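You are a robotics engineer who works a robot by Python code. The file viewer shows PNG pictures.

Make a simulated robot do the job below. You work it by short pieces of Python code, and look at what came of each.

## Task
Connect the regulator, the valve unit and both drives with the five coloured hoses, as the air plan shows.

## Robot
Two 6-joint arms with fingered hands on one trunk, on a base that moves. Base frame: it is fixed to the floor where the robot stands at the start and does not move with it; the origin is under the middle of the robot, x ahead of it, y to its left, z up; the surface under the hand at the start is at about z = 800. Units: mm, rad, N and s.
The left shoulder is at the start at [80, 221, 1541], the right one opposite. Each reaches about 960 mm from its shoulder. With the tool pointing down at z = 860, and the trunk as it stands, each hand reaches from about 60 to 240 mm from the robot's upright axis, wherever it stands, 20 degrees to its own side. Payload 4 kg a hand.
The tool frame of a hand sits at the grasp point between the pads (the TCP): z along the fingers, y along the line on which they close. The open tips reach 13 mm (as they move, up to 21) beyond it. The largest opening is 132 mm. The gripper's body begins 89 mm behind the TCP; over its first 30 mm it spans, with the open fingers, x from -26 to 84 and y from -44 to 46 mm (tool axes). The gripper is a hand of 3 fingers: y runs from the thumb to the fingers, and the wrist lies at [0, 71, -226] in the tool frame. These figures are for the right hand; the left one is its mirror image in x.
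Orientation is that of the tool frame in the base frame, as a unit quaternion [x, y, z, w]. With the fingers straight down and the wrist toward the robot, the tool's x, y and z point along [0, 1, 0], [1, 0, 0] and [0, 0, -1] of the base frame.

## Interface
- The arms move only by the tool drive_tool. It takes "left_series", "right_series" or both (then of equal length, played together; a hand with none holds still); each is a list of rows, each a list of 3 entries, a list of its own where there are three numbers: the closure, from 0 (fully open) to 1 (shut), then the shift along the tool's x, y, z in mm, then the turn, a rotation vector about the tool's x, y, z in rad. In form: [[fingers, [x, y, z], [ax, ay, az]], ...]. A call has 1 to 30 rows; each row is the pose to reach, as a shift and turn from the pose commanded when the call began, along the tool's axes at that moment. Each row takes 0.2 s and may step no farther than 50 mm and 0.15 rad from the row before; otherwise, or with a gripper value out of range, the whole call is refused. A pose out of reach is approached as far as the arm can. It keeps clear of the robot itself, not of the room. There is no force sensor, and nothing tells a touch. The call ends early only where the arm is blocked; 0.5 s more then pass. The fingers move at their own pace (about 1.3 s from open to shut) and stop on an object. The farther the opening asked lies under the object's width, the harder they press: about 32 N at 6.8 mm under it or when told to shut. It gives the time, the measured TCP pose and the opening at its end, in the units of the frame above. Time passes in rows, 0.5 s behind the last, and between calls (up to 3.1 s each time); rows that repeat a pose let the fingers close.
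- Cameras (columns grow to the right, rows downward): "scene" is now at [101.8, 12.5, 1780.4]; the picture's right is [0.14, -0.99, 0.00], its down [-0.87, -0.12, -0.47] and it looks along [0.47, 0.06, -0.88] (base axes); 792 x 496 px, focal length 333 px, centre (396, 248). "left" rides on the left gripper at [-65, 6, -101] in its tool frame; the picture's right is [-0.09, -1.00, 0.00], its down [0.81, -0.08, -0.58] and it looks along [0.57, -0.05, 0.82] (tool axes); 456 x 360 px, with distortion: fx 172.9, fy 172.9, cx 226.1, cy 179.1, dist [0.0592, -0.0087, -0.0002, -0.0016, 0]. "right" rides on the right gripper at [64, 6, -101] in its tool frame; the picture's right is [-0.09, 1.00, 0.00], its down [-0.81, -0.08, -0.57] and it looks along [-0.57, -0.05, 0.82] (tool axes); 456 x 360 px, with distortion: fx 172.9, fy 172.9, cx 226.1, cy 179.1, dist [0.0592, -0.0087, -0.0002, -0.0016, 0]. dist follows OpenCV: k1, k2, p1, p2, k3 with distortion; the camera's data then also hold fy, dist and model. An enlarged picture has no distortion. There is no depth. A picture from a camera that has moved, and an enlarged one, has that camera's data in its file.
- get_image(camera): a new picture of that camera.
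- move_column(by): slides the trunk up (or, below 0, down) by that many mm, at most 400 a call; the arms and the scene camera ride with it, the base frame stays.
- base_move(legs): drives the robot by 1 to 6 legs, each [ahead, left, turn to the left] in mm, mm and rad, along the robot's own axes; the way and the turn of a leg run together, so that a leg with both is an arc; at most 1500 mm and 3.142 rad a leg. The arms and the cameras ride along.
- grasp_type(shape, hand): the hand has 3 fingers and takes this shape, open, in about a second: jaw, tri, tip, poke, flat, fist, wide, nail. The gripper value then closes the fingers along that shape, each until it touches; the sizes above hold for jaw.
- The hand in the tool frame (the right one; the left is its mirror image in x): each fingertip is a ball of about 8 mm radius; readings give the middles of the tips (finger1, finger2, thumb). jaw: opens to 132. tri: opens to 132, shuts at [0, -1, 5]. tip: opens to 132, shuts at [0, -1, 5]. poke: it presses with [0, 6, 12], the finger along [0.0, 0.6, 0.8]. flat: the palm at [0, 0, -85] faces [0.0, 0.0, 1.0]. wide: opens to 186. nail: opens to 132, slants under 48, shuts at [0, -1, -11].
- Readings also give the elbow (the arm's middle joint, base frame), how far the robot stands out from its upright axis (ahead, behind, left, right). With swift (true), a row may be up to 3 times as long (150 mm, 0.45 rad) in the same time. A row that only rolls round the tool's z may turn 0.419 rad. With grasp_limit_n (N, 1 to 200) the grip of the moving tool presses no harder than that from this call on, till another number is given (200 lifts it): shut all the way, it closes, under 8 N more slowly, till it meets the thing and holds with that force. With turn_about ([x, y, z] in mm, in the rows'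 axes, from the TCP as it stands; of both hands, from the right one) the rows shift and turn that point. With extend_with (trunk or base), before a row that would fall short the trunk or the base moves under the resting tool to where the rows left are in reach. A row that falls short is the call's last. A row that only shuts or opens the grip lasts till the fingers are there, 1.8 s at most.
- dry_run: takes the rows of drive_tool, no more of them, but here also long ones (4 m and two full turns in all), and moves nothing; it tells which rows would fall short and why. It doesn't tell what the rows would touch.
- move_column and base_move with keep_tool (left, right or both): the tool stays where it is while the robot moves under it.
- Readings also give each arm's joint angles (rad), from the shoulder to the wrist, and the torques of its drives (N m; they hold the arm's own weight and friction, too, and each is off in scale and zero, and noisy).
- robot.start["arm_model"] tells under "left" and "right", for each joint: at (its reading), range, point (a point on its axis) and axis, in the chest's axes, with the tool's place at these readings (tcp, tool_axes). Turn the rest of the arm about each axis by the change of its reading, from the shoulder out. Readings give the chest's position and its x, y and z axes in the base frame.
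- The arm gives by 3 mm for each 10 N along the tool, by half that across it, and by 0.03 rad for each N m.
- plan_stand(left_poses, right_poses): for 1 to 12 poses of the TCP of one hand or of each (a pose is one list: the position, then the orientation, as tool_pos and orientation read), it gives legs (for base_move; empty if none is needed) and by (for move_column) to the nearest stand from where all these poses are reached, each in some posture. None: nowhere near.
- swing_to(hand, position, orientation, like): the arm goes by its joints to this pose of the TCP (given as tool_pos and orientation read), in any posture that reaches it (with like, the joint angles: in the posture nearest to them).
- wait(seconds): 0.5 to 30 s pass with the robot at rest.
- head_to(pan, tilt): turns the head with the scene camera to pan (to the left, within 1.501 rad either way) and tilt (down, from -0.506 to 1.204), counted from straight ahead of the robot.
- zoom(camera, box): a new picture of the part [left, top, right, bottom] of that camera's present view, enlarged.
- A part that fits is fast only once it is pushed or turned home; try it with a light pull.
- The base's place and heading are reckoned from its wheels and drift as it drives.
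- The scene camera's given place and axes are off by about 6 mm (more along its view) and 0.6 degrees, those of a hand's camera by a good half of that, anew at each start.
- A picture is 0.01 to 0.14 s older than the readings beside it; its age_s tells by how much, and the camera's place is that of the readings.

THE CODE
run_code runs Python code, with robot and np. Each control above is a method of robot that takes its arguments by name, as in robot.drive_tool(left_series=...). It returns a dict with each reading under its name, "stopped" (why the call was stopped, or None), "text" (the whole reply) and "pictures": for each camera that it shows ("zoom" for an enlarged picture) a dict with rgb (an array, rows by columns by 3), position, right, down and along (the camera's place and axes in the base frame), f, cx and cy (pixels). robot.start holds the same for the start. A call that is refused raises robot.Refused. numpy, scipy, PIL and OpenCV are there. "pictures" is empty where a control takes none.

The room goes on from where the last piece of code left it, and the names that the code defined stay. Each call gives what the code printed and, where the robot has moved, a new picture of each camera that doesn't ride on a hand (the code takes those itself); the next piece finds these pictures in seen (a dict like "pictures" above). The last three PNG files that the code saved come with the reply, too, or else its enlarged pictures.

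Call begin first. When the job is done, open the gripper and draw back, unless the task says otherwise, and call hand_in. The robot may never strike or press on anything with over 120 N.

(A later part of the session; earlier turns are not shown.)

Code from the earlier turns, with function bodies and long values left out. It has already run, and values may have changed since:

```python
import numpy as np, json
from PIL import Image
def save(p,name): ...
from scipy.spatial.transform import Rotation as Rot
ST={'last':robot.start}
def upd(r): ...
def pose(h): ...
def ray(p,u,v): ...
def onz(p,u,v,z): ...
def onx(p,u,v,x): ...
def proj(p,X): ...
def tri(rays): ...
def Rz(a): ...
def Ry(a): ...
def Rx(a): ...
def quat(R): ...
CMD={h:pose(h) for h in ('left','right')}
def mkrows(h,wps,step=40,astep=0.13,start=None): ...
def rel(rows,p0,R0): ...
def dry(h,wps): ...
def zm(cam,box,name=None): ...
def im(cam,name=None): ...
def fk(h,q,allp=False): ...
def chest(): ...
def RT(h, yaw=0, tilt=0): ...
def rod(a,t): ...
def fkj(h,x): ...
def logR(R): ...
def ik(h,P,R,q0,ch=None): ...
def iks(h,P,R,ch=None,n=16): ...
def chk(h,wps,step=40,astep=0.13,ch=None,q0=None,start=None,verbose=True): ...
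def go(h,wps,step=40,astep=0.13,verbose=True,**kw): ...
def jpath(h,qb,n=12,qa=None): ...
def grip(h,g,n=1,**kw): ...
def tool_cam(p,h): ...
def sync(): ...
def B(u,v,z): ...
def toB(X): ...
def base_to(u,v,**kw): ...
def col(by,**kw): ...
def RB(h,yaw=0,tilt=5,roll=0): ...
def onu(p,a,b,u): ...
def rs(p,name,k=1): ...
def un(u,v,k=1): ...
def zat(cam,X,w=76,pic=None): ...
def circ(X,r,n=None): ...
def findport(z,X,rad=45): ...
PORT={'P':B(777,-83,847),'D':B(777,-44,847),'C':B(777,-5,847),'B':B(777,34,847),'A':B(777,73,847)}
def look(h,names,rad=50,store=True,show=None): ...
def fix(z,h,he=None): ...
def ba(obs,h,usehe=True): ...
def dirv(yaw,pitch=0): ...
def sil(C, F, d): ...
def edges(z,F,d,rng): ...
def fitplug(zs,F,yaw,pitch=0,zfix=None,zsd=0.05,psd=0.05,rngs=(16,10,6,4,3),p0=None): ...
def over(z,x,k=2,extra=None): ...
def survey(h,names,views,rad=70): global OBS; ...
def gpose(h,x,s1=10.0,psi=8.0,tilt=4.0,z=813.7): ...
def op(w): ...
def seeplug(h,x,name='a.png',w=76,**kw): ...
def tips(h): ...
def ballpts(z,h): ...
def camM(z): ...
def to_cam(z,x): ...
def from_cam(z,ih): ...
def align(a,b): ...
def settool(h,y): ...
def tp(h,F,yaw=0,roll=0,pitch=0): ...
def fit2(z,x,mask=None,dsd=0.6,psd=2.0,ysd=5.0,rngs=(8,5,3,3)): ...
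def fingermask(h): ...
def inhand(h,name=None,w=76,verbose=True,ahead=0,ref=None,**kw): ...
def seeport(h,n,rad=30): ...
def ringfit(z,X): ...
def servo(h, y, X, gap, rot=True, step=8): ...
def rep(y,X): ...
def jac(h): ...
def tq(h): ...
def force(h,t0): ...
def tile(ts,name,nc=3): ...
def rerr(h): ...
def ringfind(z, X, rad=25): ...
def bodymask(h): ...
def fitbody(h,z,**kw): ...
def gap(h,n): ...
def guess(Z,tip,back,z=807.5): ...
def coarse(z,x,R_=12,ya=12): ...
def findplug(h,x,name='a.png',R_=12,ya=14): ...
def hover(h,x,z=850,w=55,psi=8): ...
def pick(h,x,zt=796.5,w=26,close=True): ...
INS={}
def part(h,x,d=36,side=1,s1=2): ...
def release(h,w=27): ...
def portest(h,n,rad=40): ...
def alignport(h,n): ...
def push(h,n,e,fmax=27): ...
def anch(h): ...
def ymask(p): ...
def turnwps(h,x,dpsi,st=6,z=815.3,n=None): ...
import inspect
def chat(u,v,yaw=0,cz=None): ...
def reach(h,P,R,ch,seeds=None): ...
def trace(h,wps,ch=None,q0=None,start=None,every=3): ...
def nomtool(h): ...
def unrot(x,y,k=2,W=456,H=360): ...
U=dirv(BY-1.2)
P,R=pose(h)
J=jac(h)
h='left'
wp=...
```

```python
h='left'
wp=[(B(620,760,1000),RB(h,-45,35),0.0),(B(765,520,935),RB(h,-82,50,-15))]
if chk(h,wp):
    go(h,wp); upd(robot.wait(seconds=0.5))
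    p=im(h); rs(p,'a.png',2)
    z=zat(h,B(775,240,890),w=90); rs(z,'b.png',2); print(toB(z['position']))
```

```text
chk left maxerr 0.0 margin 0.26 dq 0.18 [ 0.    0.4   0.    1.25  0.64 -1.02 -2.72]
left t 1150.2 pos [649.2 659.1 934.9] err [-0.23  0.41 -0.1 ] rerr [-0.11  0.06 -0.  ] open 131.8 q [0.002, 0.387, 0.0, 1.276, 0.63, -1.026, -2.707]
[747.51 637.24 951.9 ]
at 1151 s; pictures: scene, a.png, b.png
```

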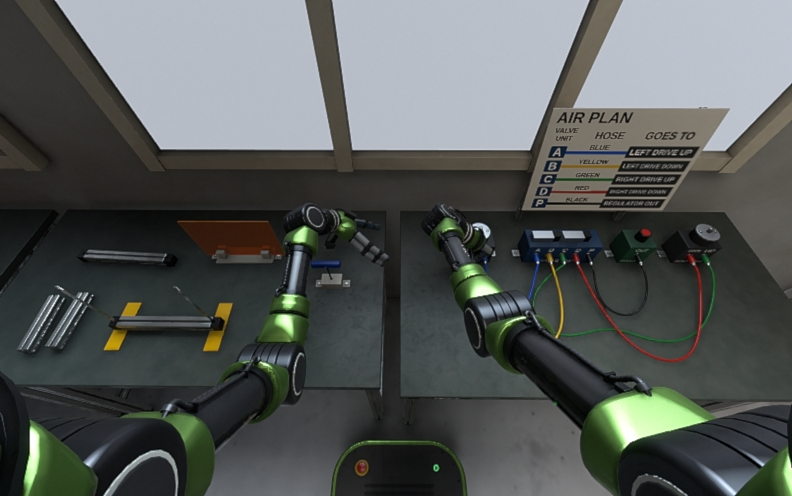

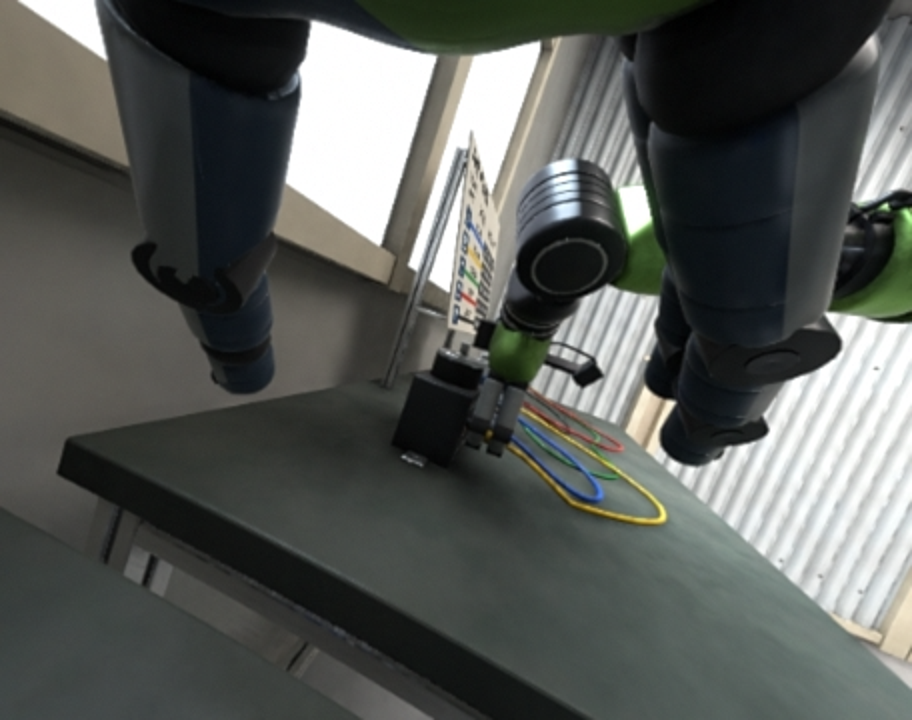

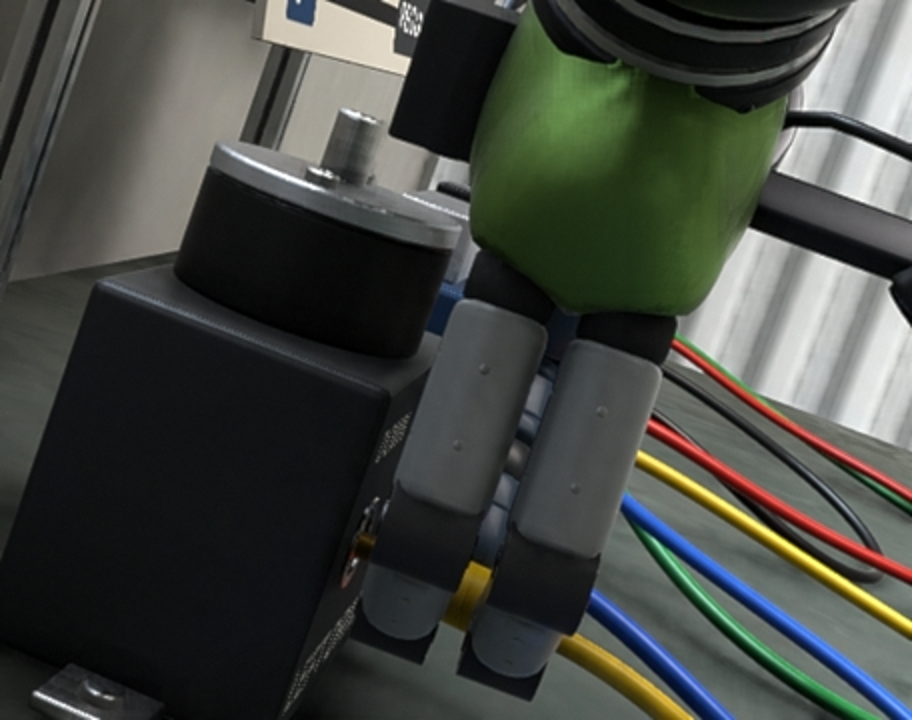

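```python
h='right'
def Fm(n=2):
    Fs=[]
    for i in range(n):
        upd(robot.wait(seconds=0.5)); Fs.append(force(h,INS['t0']))
    return np.mean(Fs,0)
print(Fm(),gap(h,'LD')[0])
off=np.zeros(3)
for s,dv,dz in [(10,0.3,1.0),(11,0.5,2.0),(12,0.8,2.8)]:
    off=B(0,dv,dz)
    go(h,[(INS['P0']+s*U+off,None)],verbose=False,step=2); F_=Fm(); g_,z,y=gap(h,'LD')
    print(s,dv,dz,'F',F_,'gap %.1f'%g_,to_cam(z,y)[0],toB(pose(h)[0]))
    if g_<5.2: break
rs(z,'a.png',2)
z=zat('left',B(775,245,846),w=76); rs(z,'b.png',2)
```

```text
[-2.13 -1.29 -2.52] 6.35426069018808
10 0.3 1.0 F [ 2.84 -0.14 -1.53] gap 6.3 [ -0.78  18.23 121.89] [755.07 246.03 834.7 ]
11 0.5 2.0 F [ 7.3   0.14 -1.08] gap 6.3 [ -0.84  18.03 121.86] [755.28 246.08 834.8 ]
12 0.8 2.8 F [ 7.21 -0.13  0.92] gap 6.2 [ -0.8   17.92 121.87] [755.3  246.18 835.2 ]
at 1156 s; pictures: scene, a.png, b.png
```

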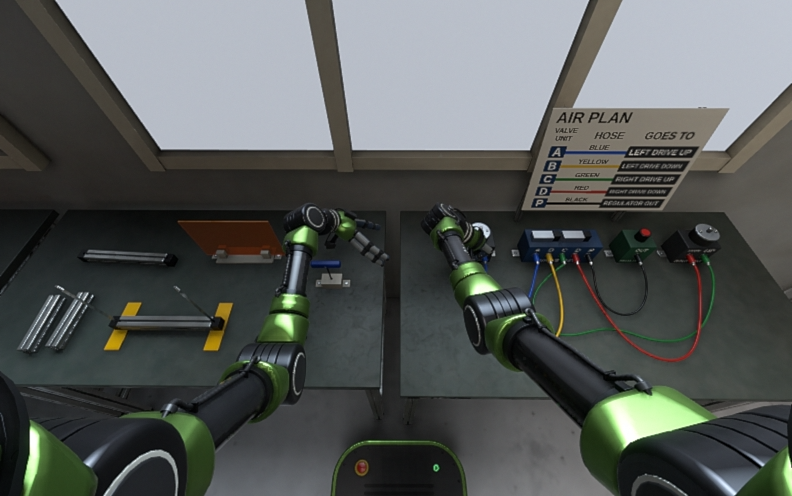

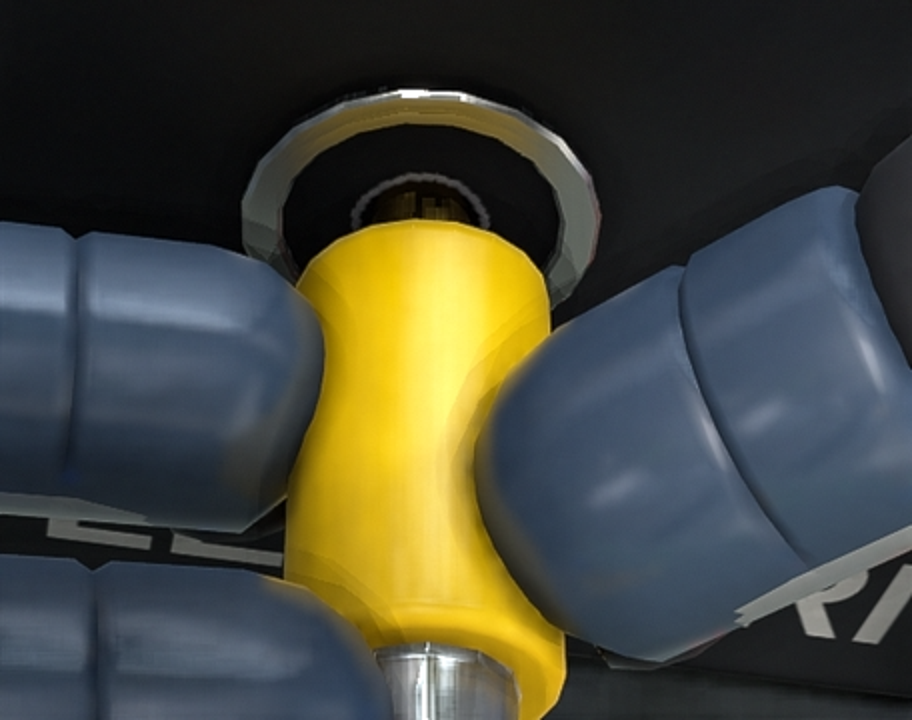

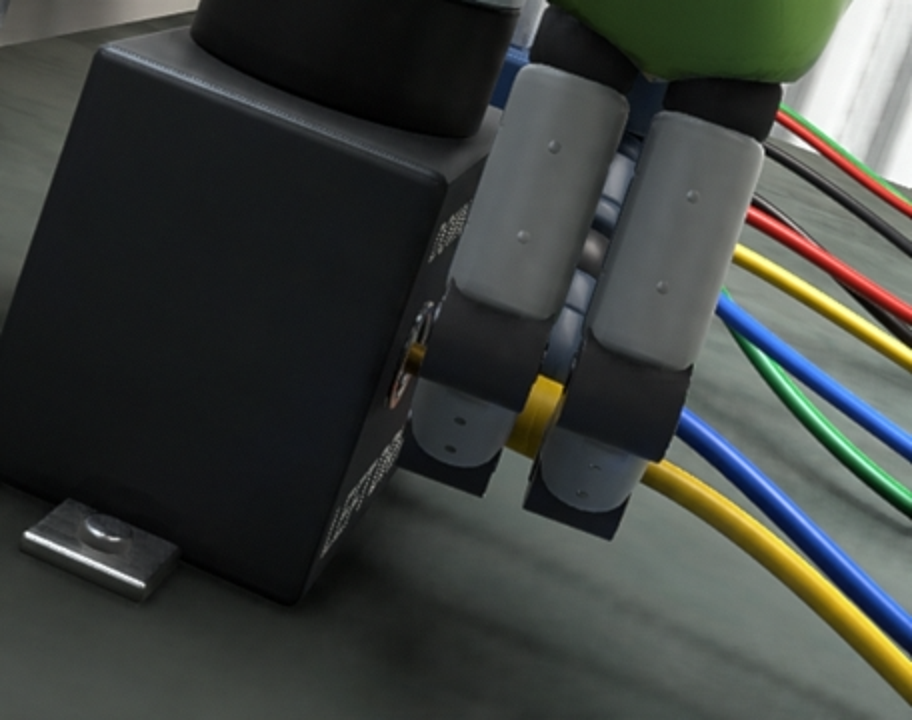

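```python
zl=fix(zat('left',B(765,245,846),w=76),'left')
I=np.rot90(zl['rgb'],2); Image.fromarray(I).crop((150,120,370,290)).resize((1320,1020),Image.BICUBIC).save('a.png')
def onv(p,u,v,vv):
    o,d=ray(p,u,v); ob,db=toB(o),toB(d); return ob+db*(vv-ob[1])/db[1]
def px(x,y): return un((x+0.5)/6-0.5+150,(y+0.5)/6-0.5+120)
print(toB(zl['position']))
```

```text
[745.39 635.4  953.96]
at 1156 s; pictures: a.png
```

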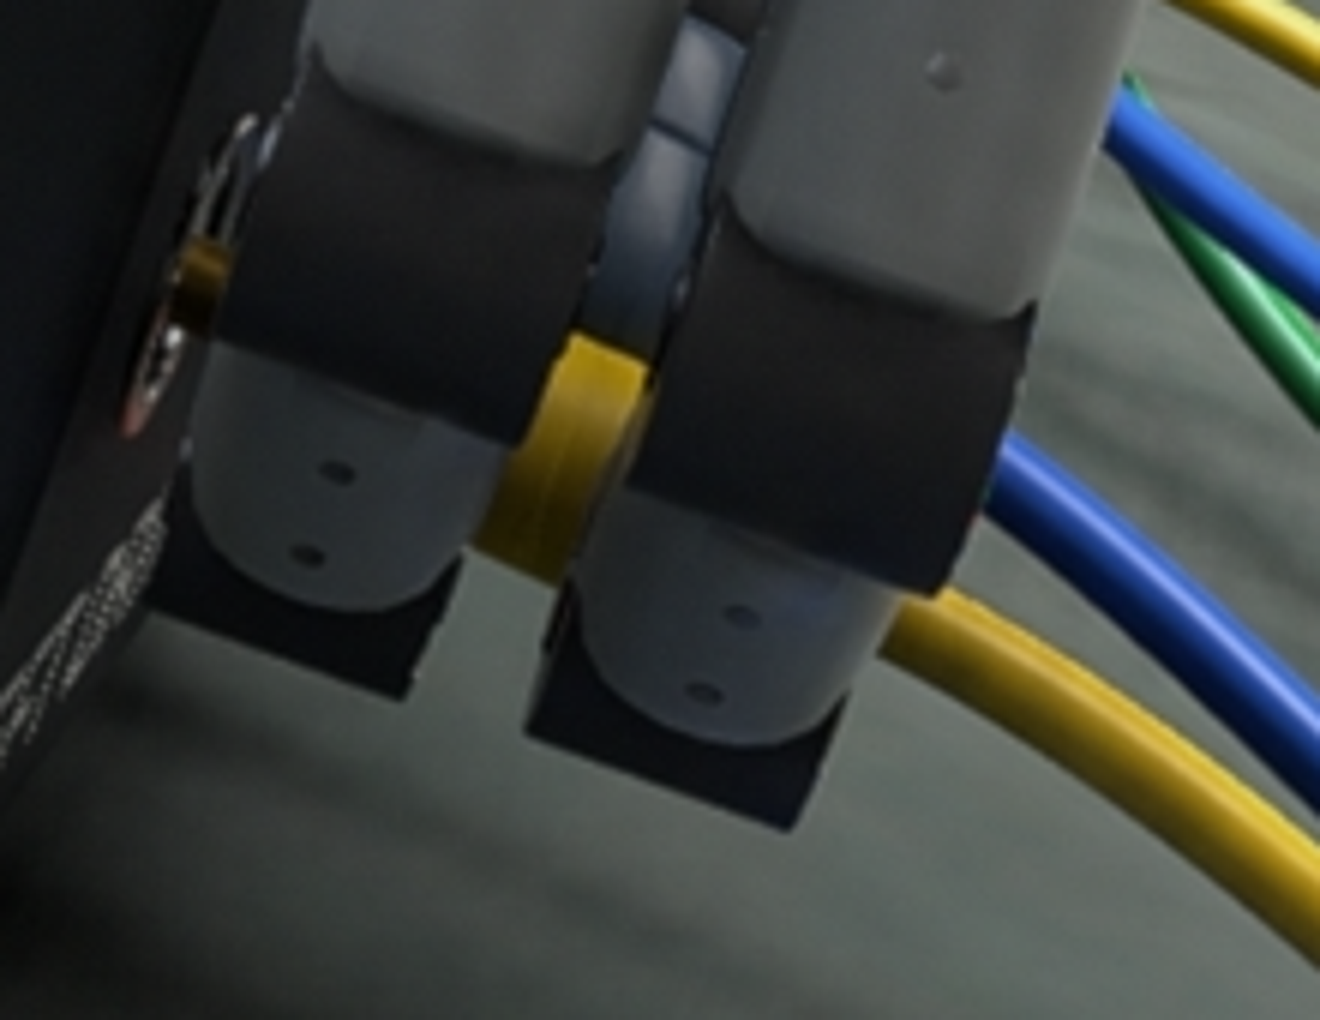

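```python
for nm,pt,vv in [('ring top',(252,115),245),('ring bot',(125,435),245),('pin top',(212,242),245),('pin bot',(190,330),245),('body top',(608,347),245),('body bot',(512,563),245),('hose top',(945,592),245),('hose bot',(885,655),245),('nail front',(143,607),252),('nail rear',(407,700),252),('nail2 front',(527,733),252),('nail2 rear',(793,830),252),('knuckle front',(218,335),300)]:
    print(nm,onv(zl,*px(*pt),vv))
```

```text
ring top [783.54 245.   854.39]
ring bot [784.59 245.   831.77]
pin top [783.33 245.   845.69]
pin bot [782.83 245.   839.78]
body top [757.44 245.   848.62]
body bot [758.64 245.   833.26]
hose top [732.68 245.   841.74]
hose bot [734.85 245.   836.56]
nail front [779.28 252.   823.99]
nail rear [761.74 252.   824.73]
nail2 front [754.05 252.   825.62]
nail2 rear [736.72 252.   826.16]
knuckle front [776.   300.   856.18]
at 1156 s; pictures: none, as the robot has not moved
```

```python
I2=np.clip((I/255.)**0.5*255*1.4,0,255).astype(np.uint8); Image.fromarray(I2).resize((1368,1080),Image.BICUBIC).save('a.png')
```

```text
at 1156 s; pictures: a.png
```

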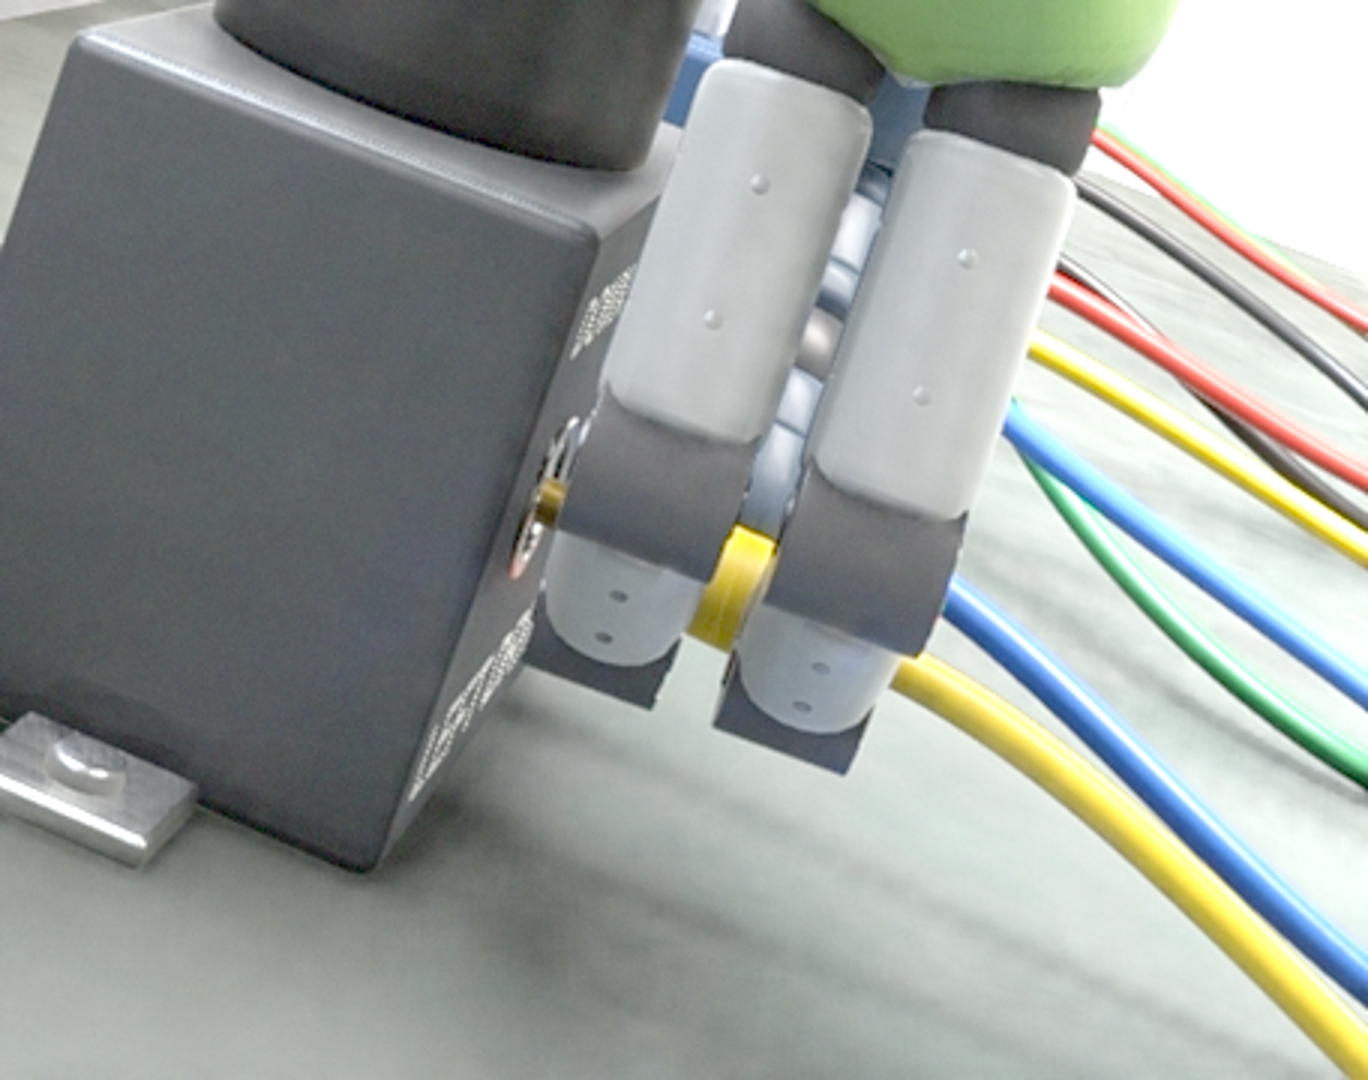

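```python
for nm,pt in [('front top',(596,242)),('front bot',(376,866)),('top rear',(95,45)),('top front',(570,226)),('bot rear',(200,804)),('bot front',(358,871)),('rear top',(73,45)),('rear low',(2,240))]:
    print(nm,onv(zl,*un(*pt,3),269))
for nm,pt,vv in [('body top a',(738,526),245),('body top b',(774,542),245),('body bot a',(688,632),245),('body bot b',(730,651),245)]:
    print(nm,onv(zl,*un(*pt,3),vv))
```

```text
front top [785.7  269.   881.37]
front bot [786.51 269.   799.21]
top rear [852.19 269.   882.61]
top front [789.28 269.   882.09]
bot rear [809.68 269.   797.89]
bot front [788.41 269.   797.74]
rear top [854.87 269.   881.65]
rear low [855.92 269.   855.46]
body top a [759.6  245.   848.76]
body top b [754.69 245.   848.5 ]
body bot a [761.14 245.   833.54]
body bot b [755.36 245.   833.24]
at 1156 s; pictures: none, as the robot has not moved
```

```python
h='right'
off=B(0,0.5,1.5)
go(h,[(INS['P0']+5*U+off,None)],verbose=False,step=3); print(Fm(),gap(h,'LD')[0])
Pc,Rc=CMD[h]; Pm,Rm=pose(h)
piv=PORT['LD']+2*U+(Pc-Pm)
Vax=np.cross([0,0,1.],U)
A=Rot.from_rotvec(np.radians(3.0)*Vax).as_matrix()
Pn=piv+A@(Pc-piv); print(toB(Pn-Pc))
go(h,[(Pn,A@Rc)],verbose=False,step=2,astep=0.015); F_=Fm(); g_,z,y=gap(h,'LD'); print('rot',F_,g_)
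INS['P1']=Pn.copy()
for s in (2,4,6,8):
    go(h,[(Pn+s*U+B(0,0,0.1*s),None)],verbose=False,step=2); F_=Fm(); g_,z,y=gap(h,'LD')
    print(s,'F',F_,'gap %.1f'%g_,to_cam(z,y)[0],toB(pose(h)[0]))
    if F_[0]>11: break
rs(z,'a.png',2)
z=zat('left',B(775,240,890),w=90); rs(z,'b.png',2)
```

```text
[-4.66 -1.08  0.65] 6.094001524707057
[-0.5   0.01  1.48]
rot [-2.47 -0.39  1.66] 7.117541193918594
2 F [ 2.72 -1.51  0.49] gap 7.5 [ -0.24  18.11 121.97] [753.79 244.75 836.9 ]
4 F [ 4.73 -0.76  1.4 ] gap 5.9 [ -0.48  17.81 121.93] [755.36 243.93 837.8 ]
6 F [ 6.69 -0.34  0.82] gap 5.4 [ -0.69  17.85 121.98] [755.95 245.85 837.7 ]
8 F [ 9.   -0.36  1.85] gap 4.7 [ -0.58  17.65 121.95] [756.23 244.67 837.5 ]
at 1167 s; pictures: scene, a.png, b.png
```

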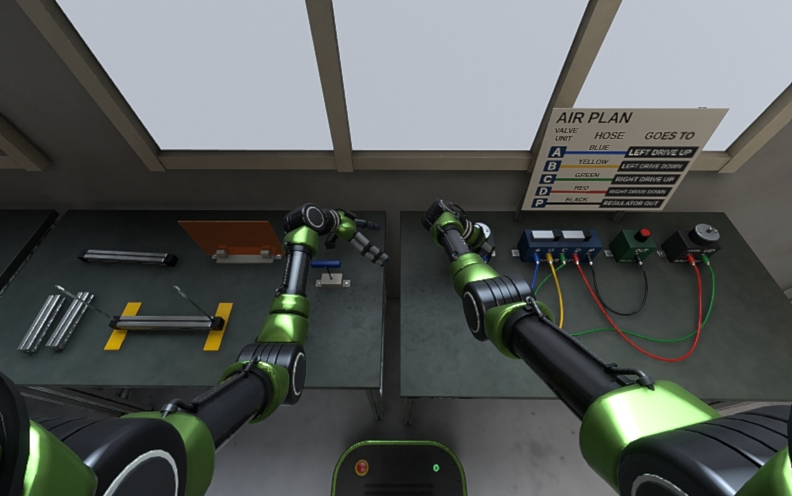

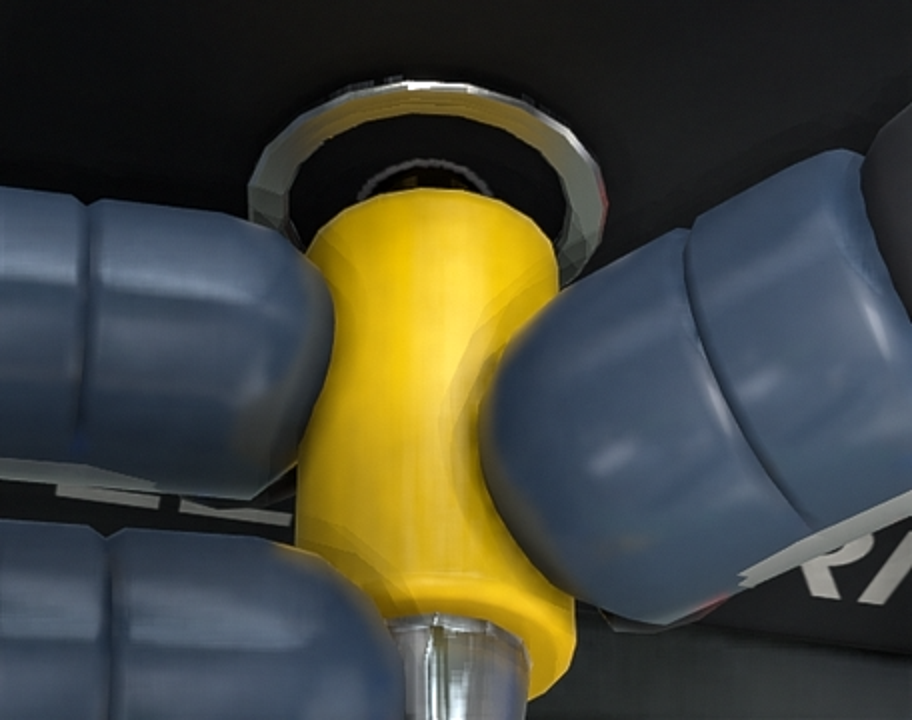

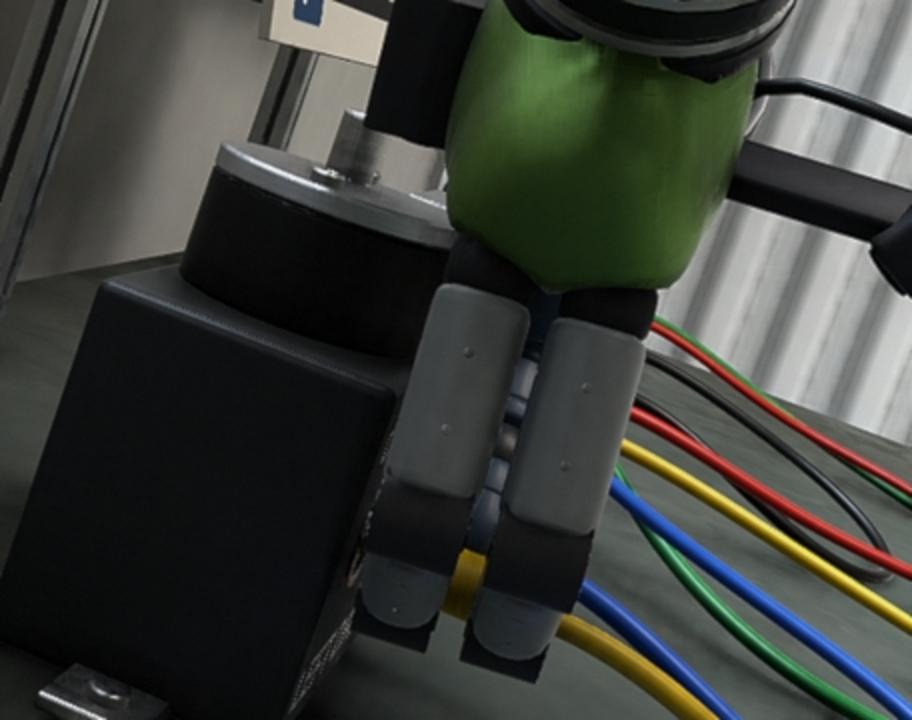

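```python
h='right'; Pn=INS['P1']; home=False; T=[]
for s in (10,12,14,16,18):
    go(h,[(Pn+s*U+B(0,0,0.1*s),None)],verbose=False,step=2); F_=Fm(1); g_,z,y=gap(h,'LD')
    print(s,'F',F_,'gap %.1f'%g_,to_cam(z,y)[0],toB(pose(h)[0]))
    if g_<0.6: home=True; break
    if F_[0]>23: break
T.append(np.rot90(z['rgb'],2))
if home:
    s+=1.5; go(h,[(Pn+s*U+B(0,0,0.1*s),None)],verbose=False,step=2); F_=Fm(1); s0=s-F_[0]/2.0; print('home',F_,s0,gap(h,'LD')[0])
    go(h,[(Pn+(s0-4.5)*U,None)],verbose=False,step=4); F_=Fm(1); g_,z,y=gap(h,'LD'); print('pull',F_,g_); T.append(np.rot90(z['rgb'],2))
    go(h,[(Pn+s0*U+B(0,0,0.05*s0),None)],verbose=False,step=4); print(Fm(1))
else:
    go(h,[(Pn+4*U,None)],verbose=False,step=3)
T.append(np.rot90(zat('left',B(775,240,890),w=90)['rgb'],2))
tile(T,'a.png')
```

```text
10 F [11.81 -0.7   1.47] gap 3.9 [ -0.69  17.61 121.9 ] [757.74 244.07 836.5 ]
12 F [14.26 -1.76  0.72] gap 3.6 [ -0.46  17.69 121.89] [757.3  244.97 836.2 ]
14 F [11.62  0.19  1.75] gap -0.8 [ -0.8   17.78 121.9 ] [762.11 245.55 836.7 ]
home [14.12 -2.05  0.74] 8.440324459444433 -0.6930454100642857
pull [-7.84 -0.05  1.53] -0.7755439807039285
[ 1.52 -1.26  0.37]
at 1175 s; pictures: scene, a.png
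```

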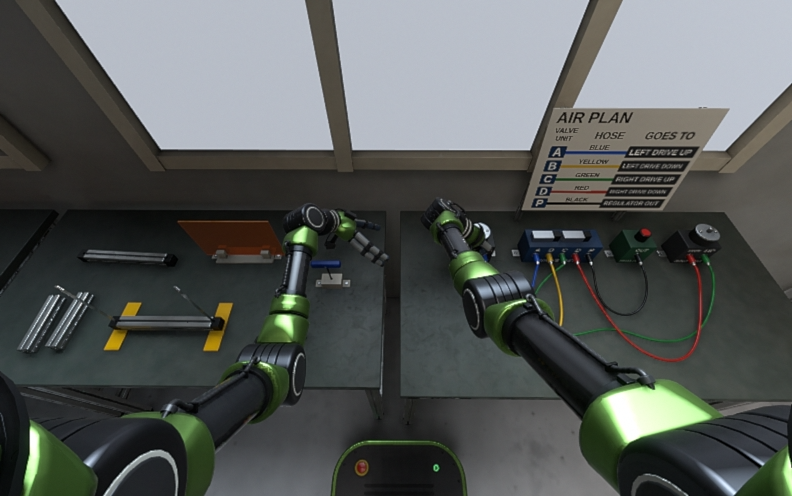

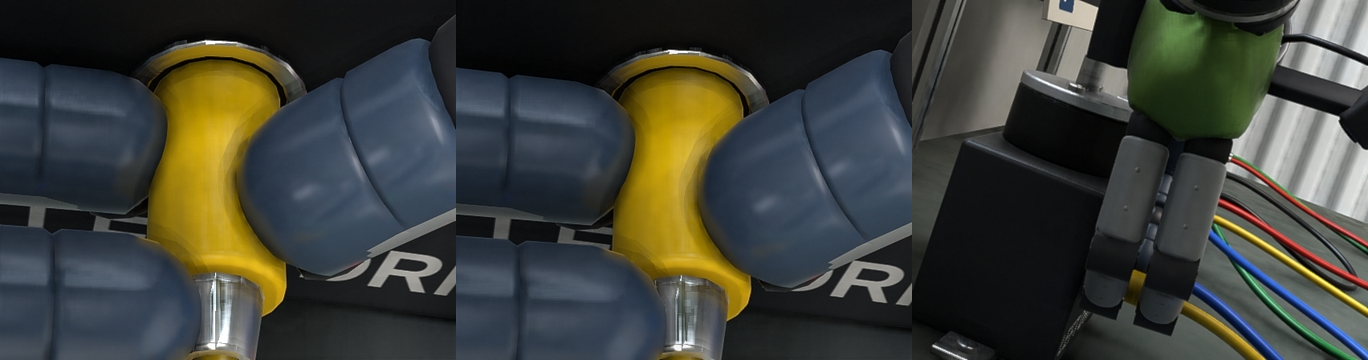

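```python
h='right'
grip(h,op(27)); Pc,Rc=CMD[h]; Pc=Pc.copy(); up=-Rc[:,2]; up=up-(up@U)*U
go(h,[(Pc-8*U,None),(Pc-12*U+30*up,None),(Pc-45*U+60*up,None)],step=8,verbose=False)
upd(robot.wait(seconds=0.5))
rs(im(h),'a.png',2)
z=zat('left',B(765,235,846),w=76); I=np.rot90(z['rgb'],2); Image.fromarray(np.clip((I/255.)**0.7*255*1.2,0,255).astype(np.uint8)).resize((912,720),Image.BICUBIC).save('b.png')
wp=[(B(620,760,1010),RB('left',-45,35)),(B(491,930,1020),RB('left',0,20))]
if chk('left',wp): go('left',wp,verbose=False)
wp=[(B(660,240,950),RB(h,0,5)),(B(560,120,990),RB(h,0,20)),(B(495,30,1010),RB(h,0,20))]
if chk(h,wp): go(h,wp,verbose=False)
```

```text
chk left maxerr 0.0 margin 0.21 dq 0.17 [ 0.65 -0.14  0.    2.35 -0.37 -1.53 -2.19]
chk right maxerr 0.0 margin 0.13 dq 0.21 [ 0.55 -0.15  0.    2.33 -0.42 -1.51 -2.13]
at 1187 s; pictures: scene, a.png, b.png
```

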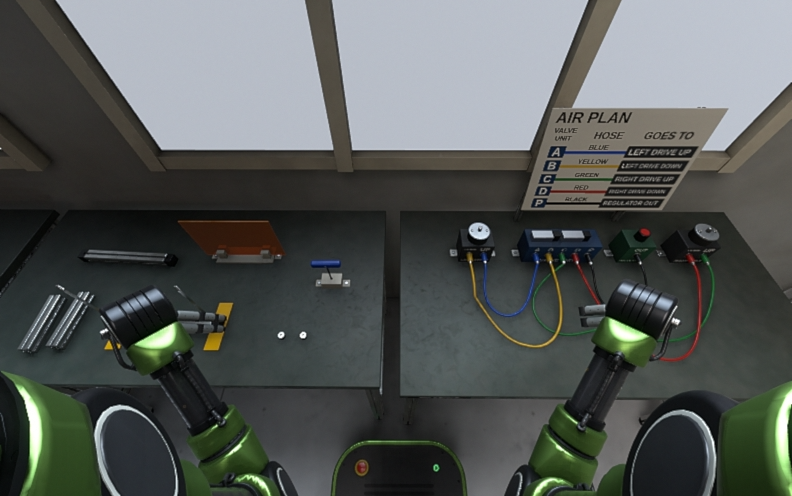

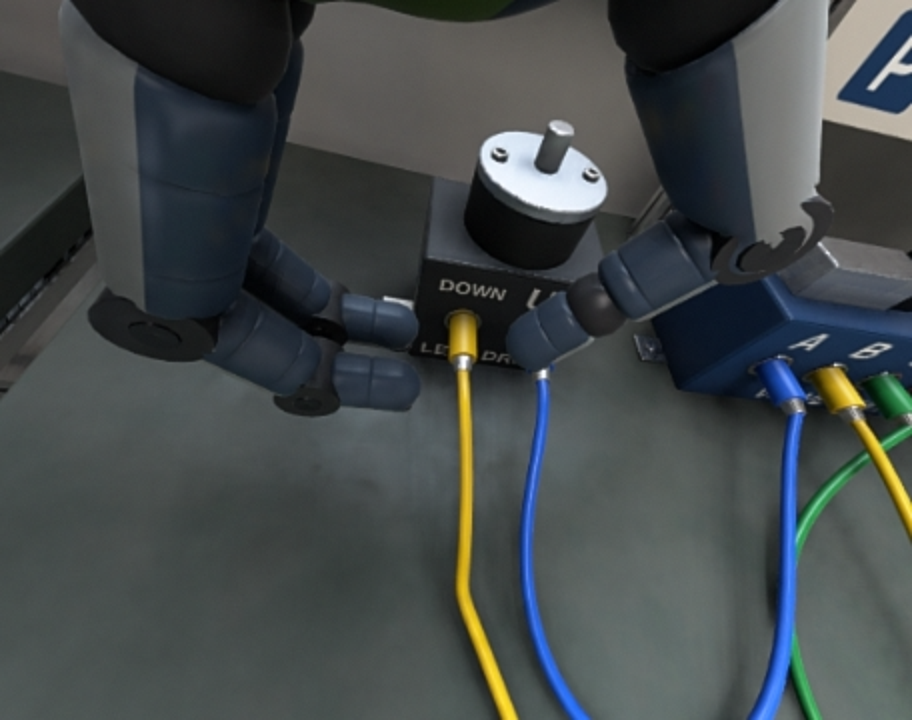

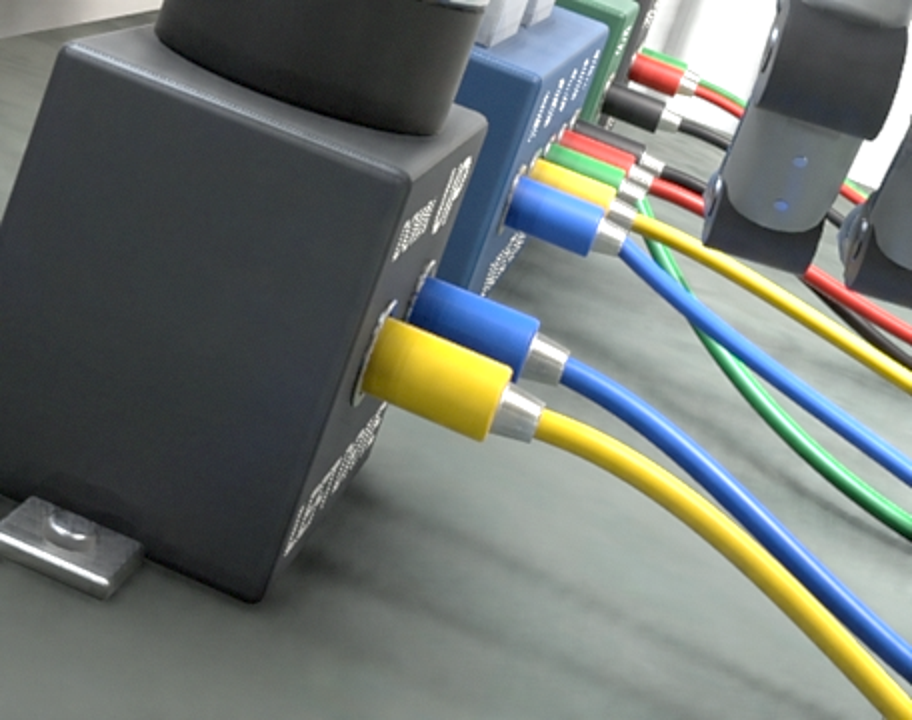

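```python
base_to(85,-100)
upd(robot.wait(seconds=2))
Z=zm('scene',[250,105,560,400],'a.png')
T=[zm('scene',b)['rgb'] for b in ([260,225,350,281],[335,225,425,281],[410,225,500,281],[470,225,560,281])]
tile(T,'b.png',2)
```

```text
base None [98.2, -81.4, 0.174] [ 80.52 -98.92   0.  ] 1190.8 head pan, tilt: [0.0, 0.951]
at 1193 s; pictures: scene, a.png, b.png
```

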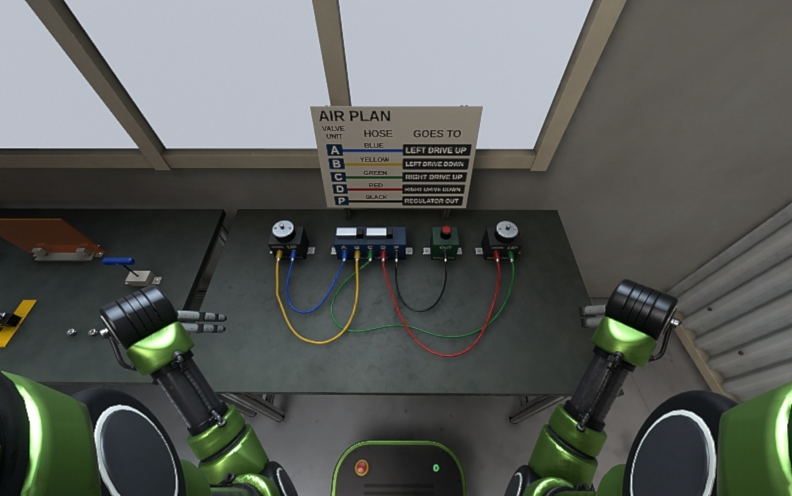

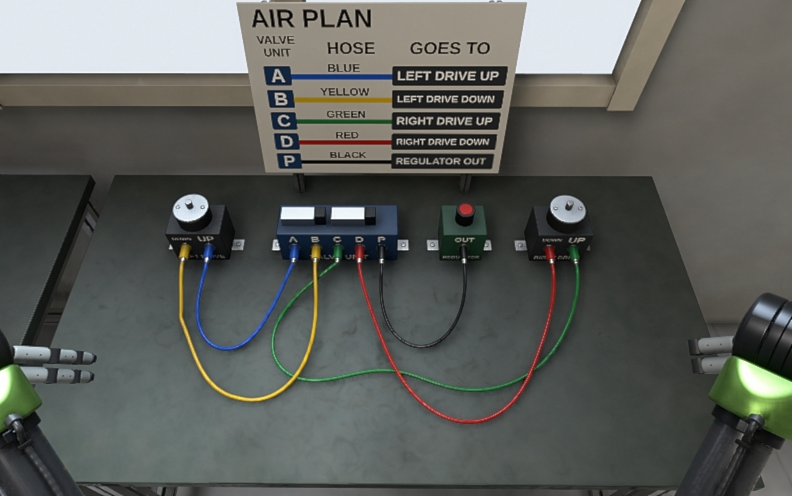

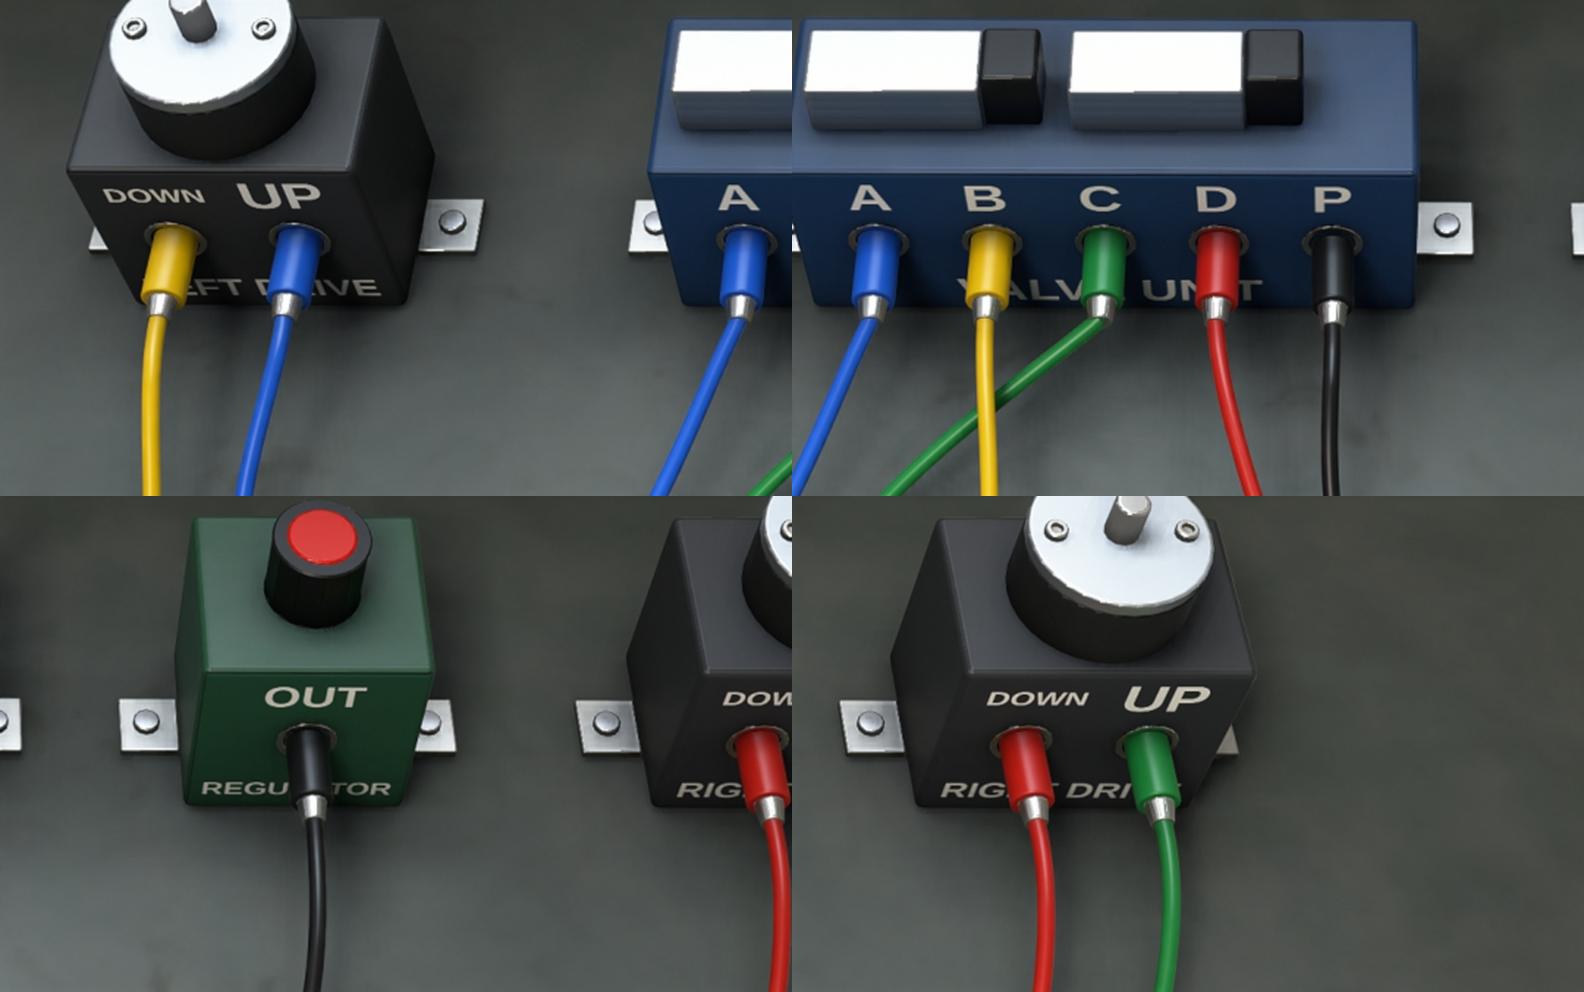

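```python
r=grip('right',0.0,grasp_limit_n=200); r=grip('left',0.0,grasp_limit_n=200)
r=upd(robot.wait(seconds=3))
print(r['left_opening'],r['right_opening'],toB(pose('left')[0]),toB(pose('right')[0]))
Z=zm('scene',[255,205,545,375],'a.png')
```

```text
131.8 132.0 [ 471.75  352.99 1020.3 ] [ 471.98 -544.24 1010.3 ]
at 1198 s; pictures: scene, a.png
```

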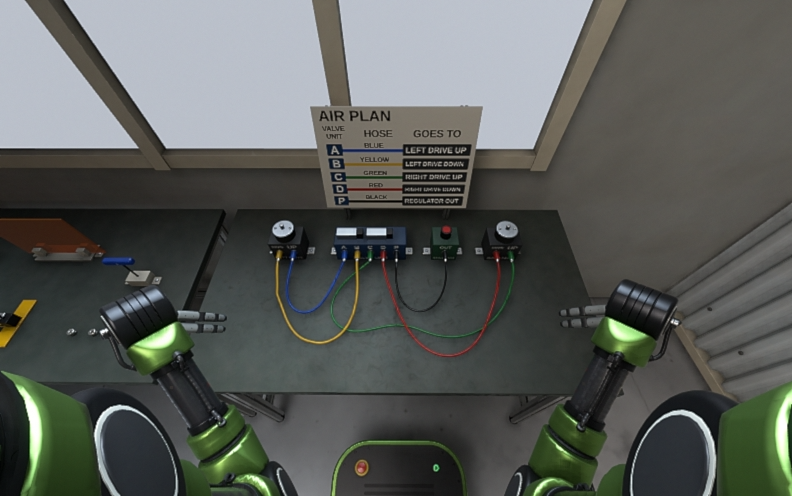

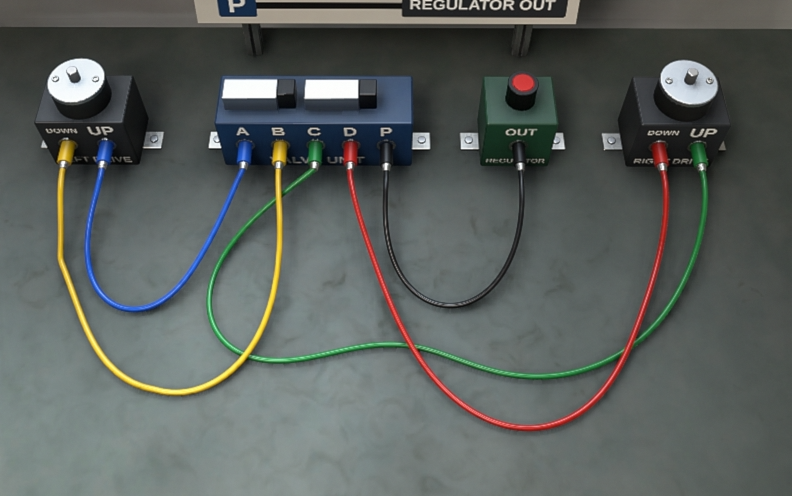

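Request:
hand_in()

```text
Handed in.
```

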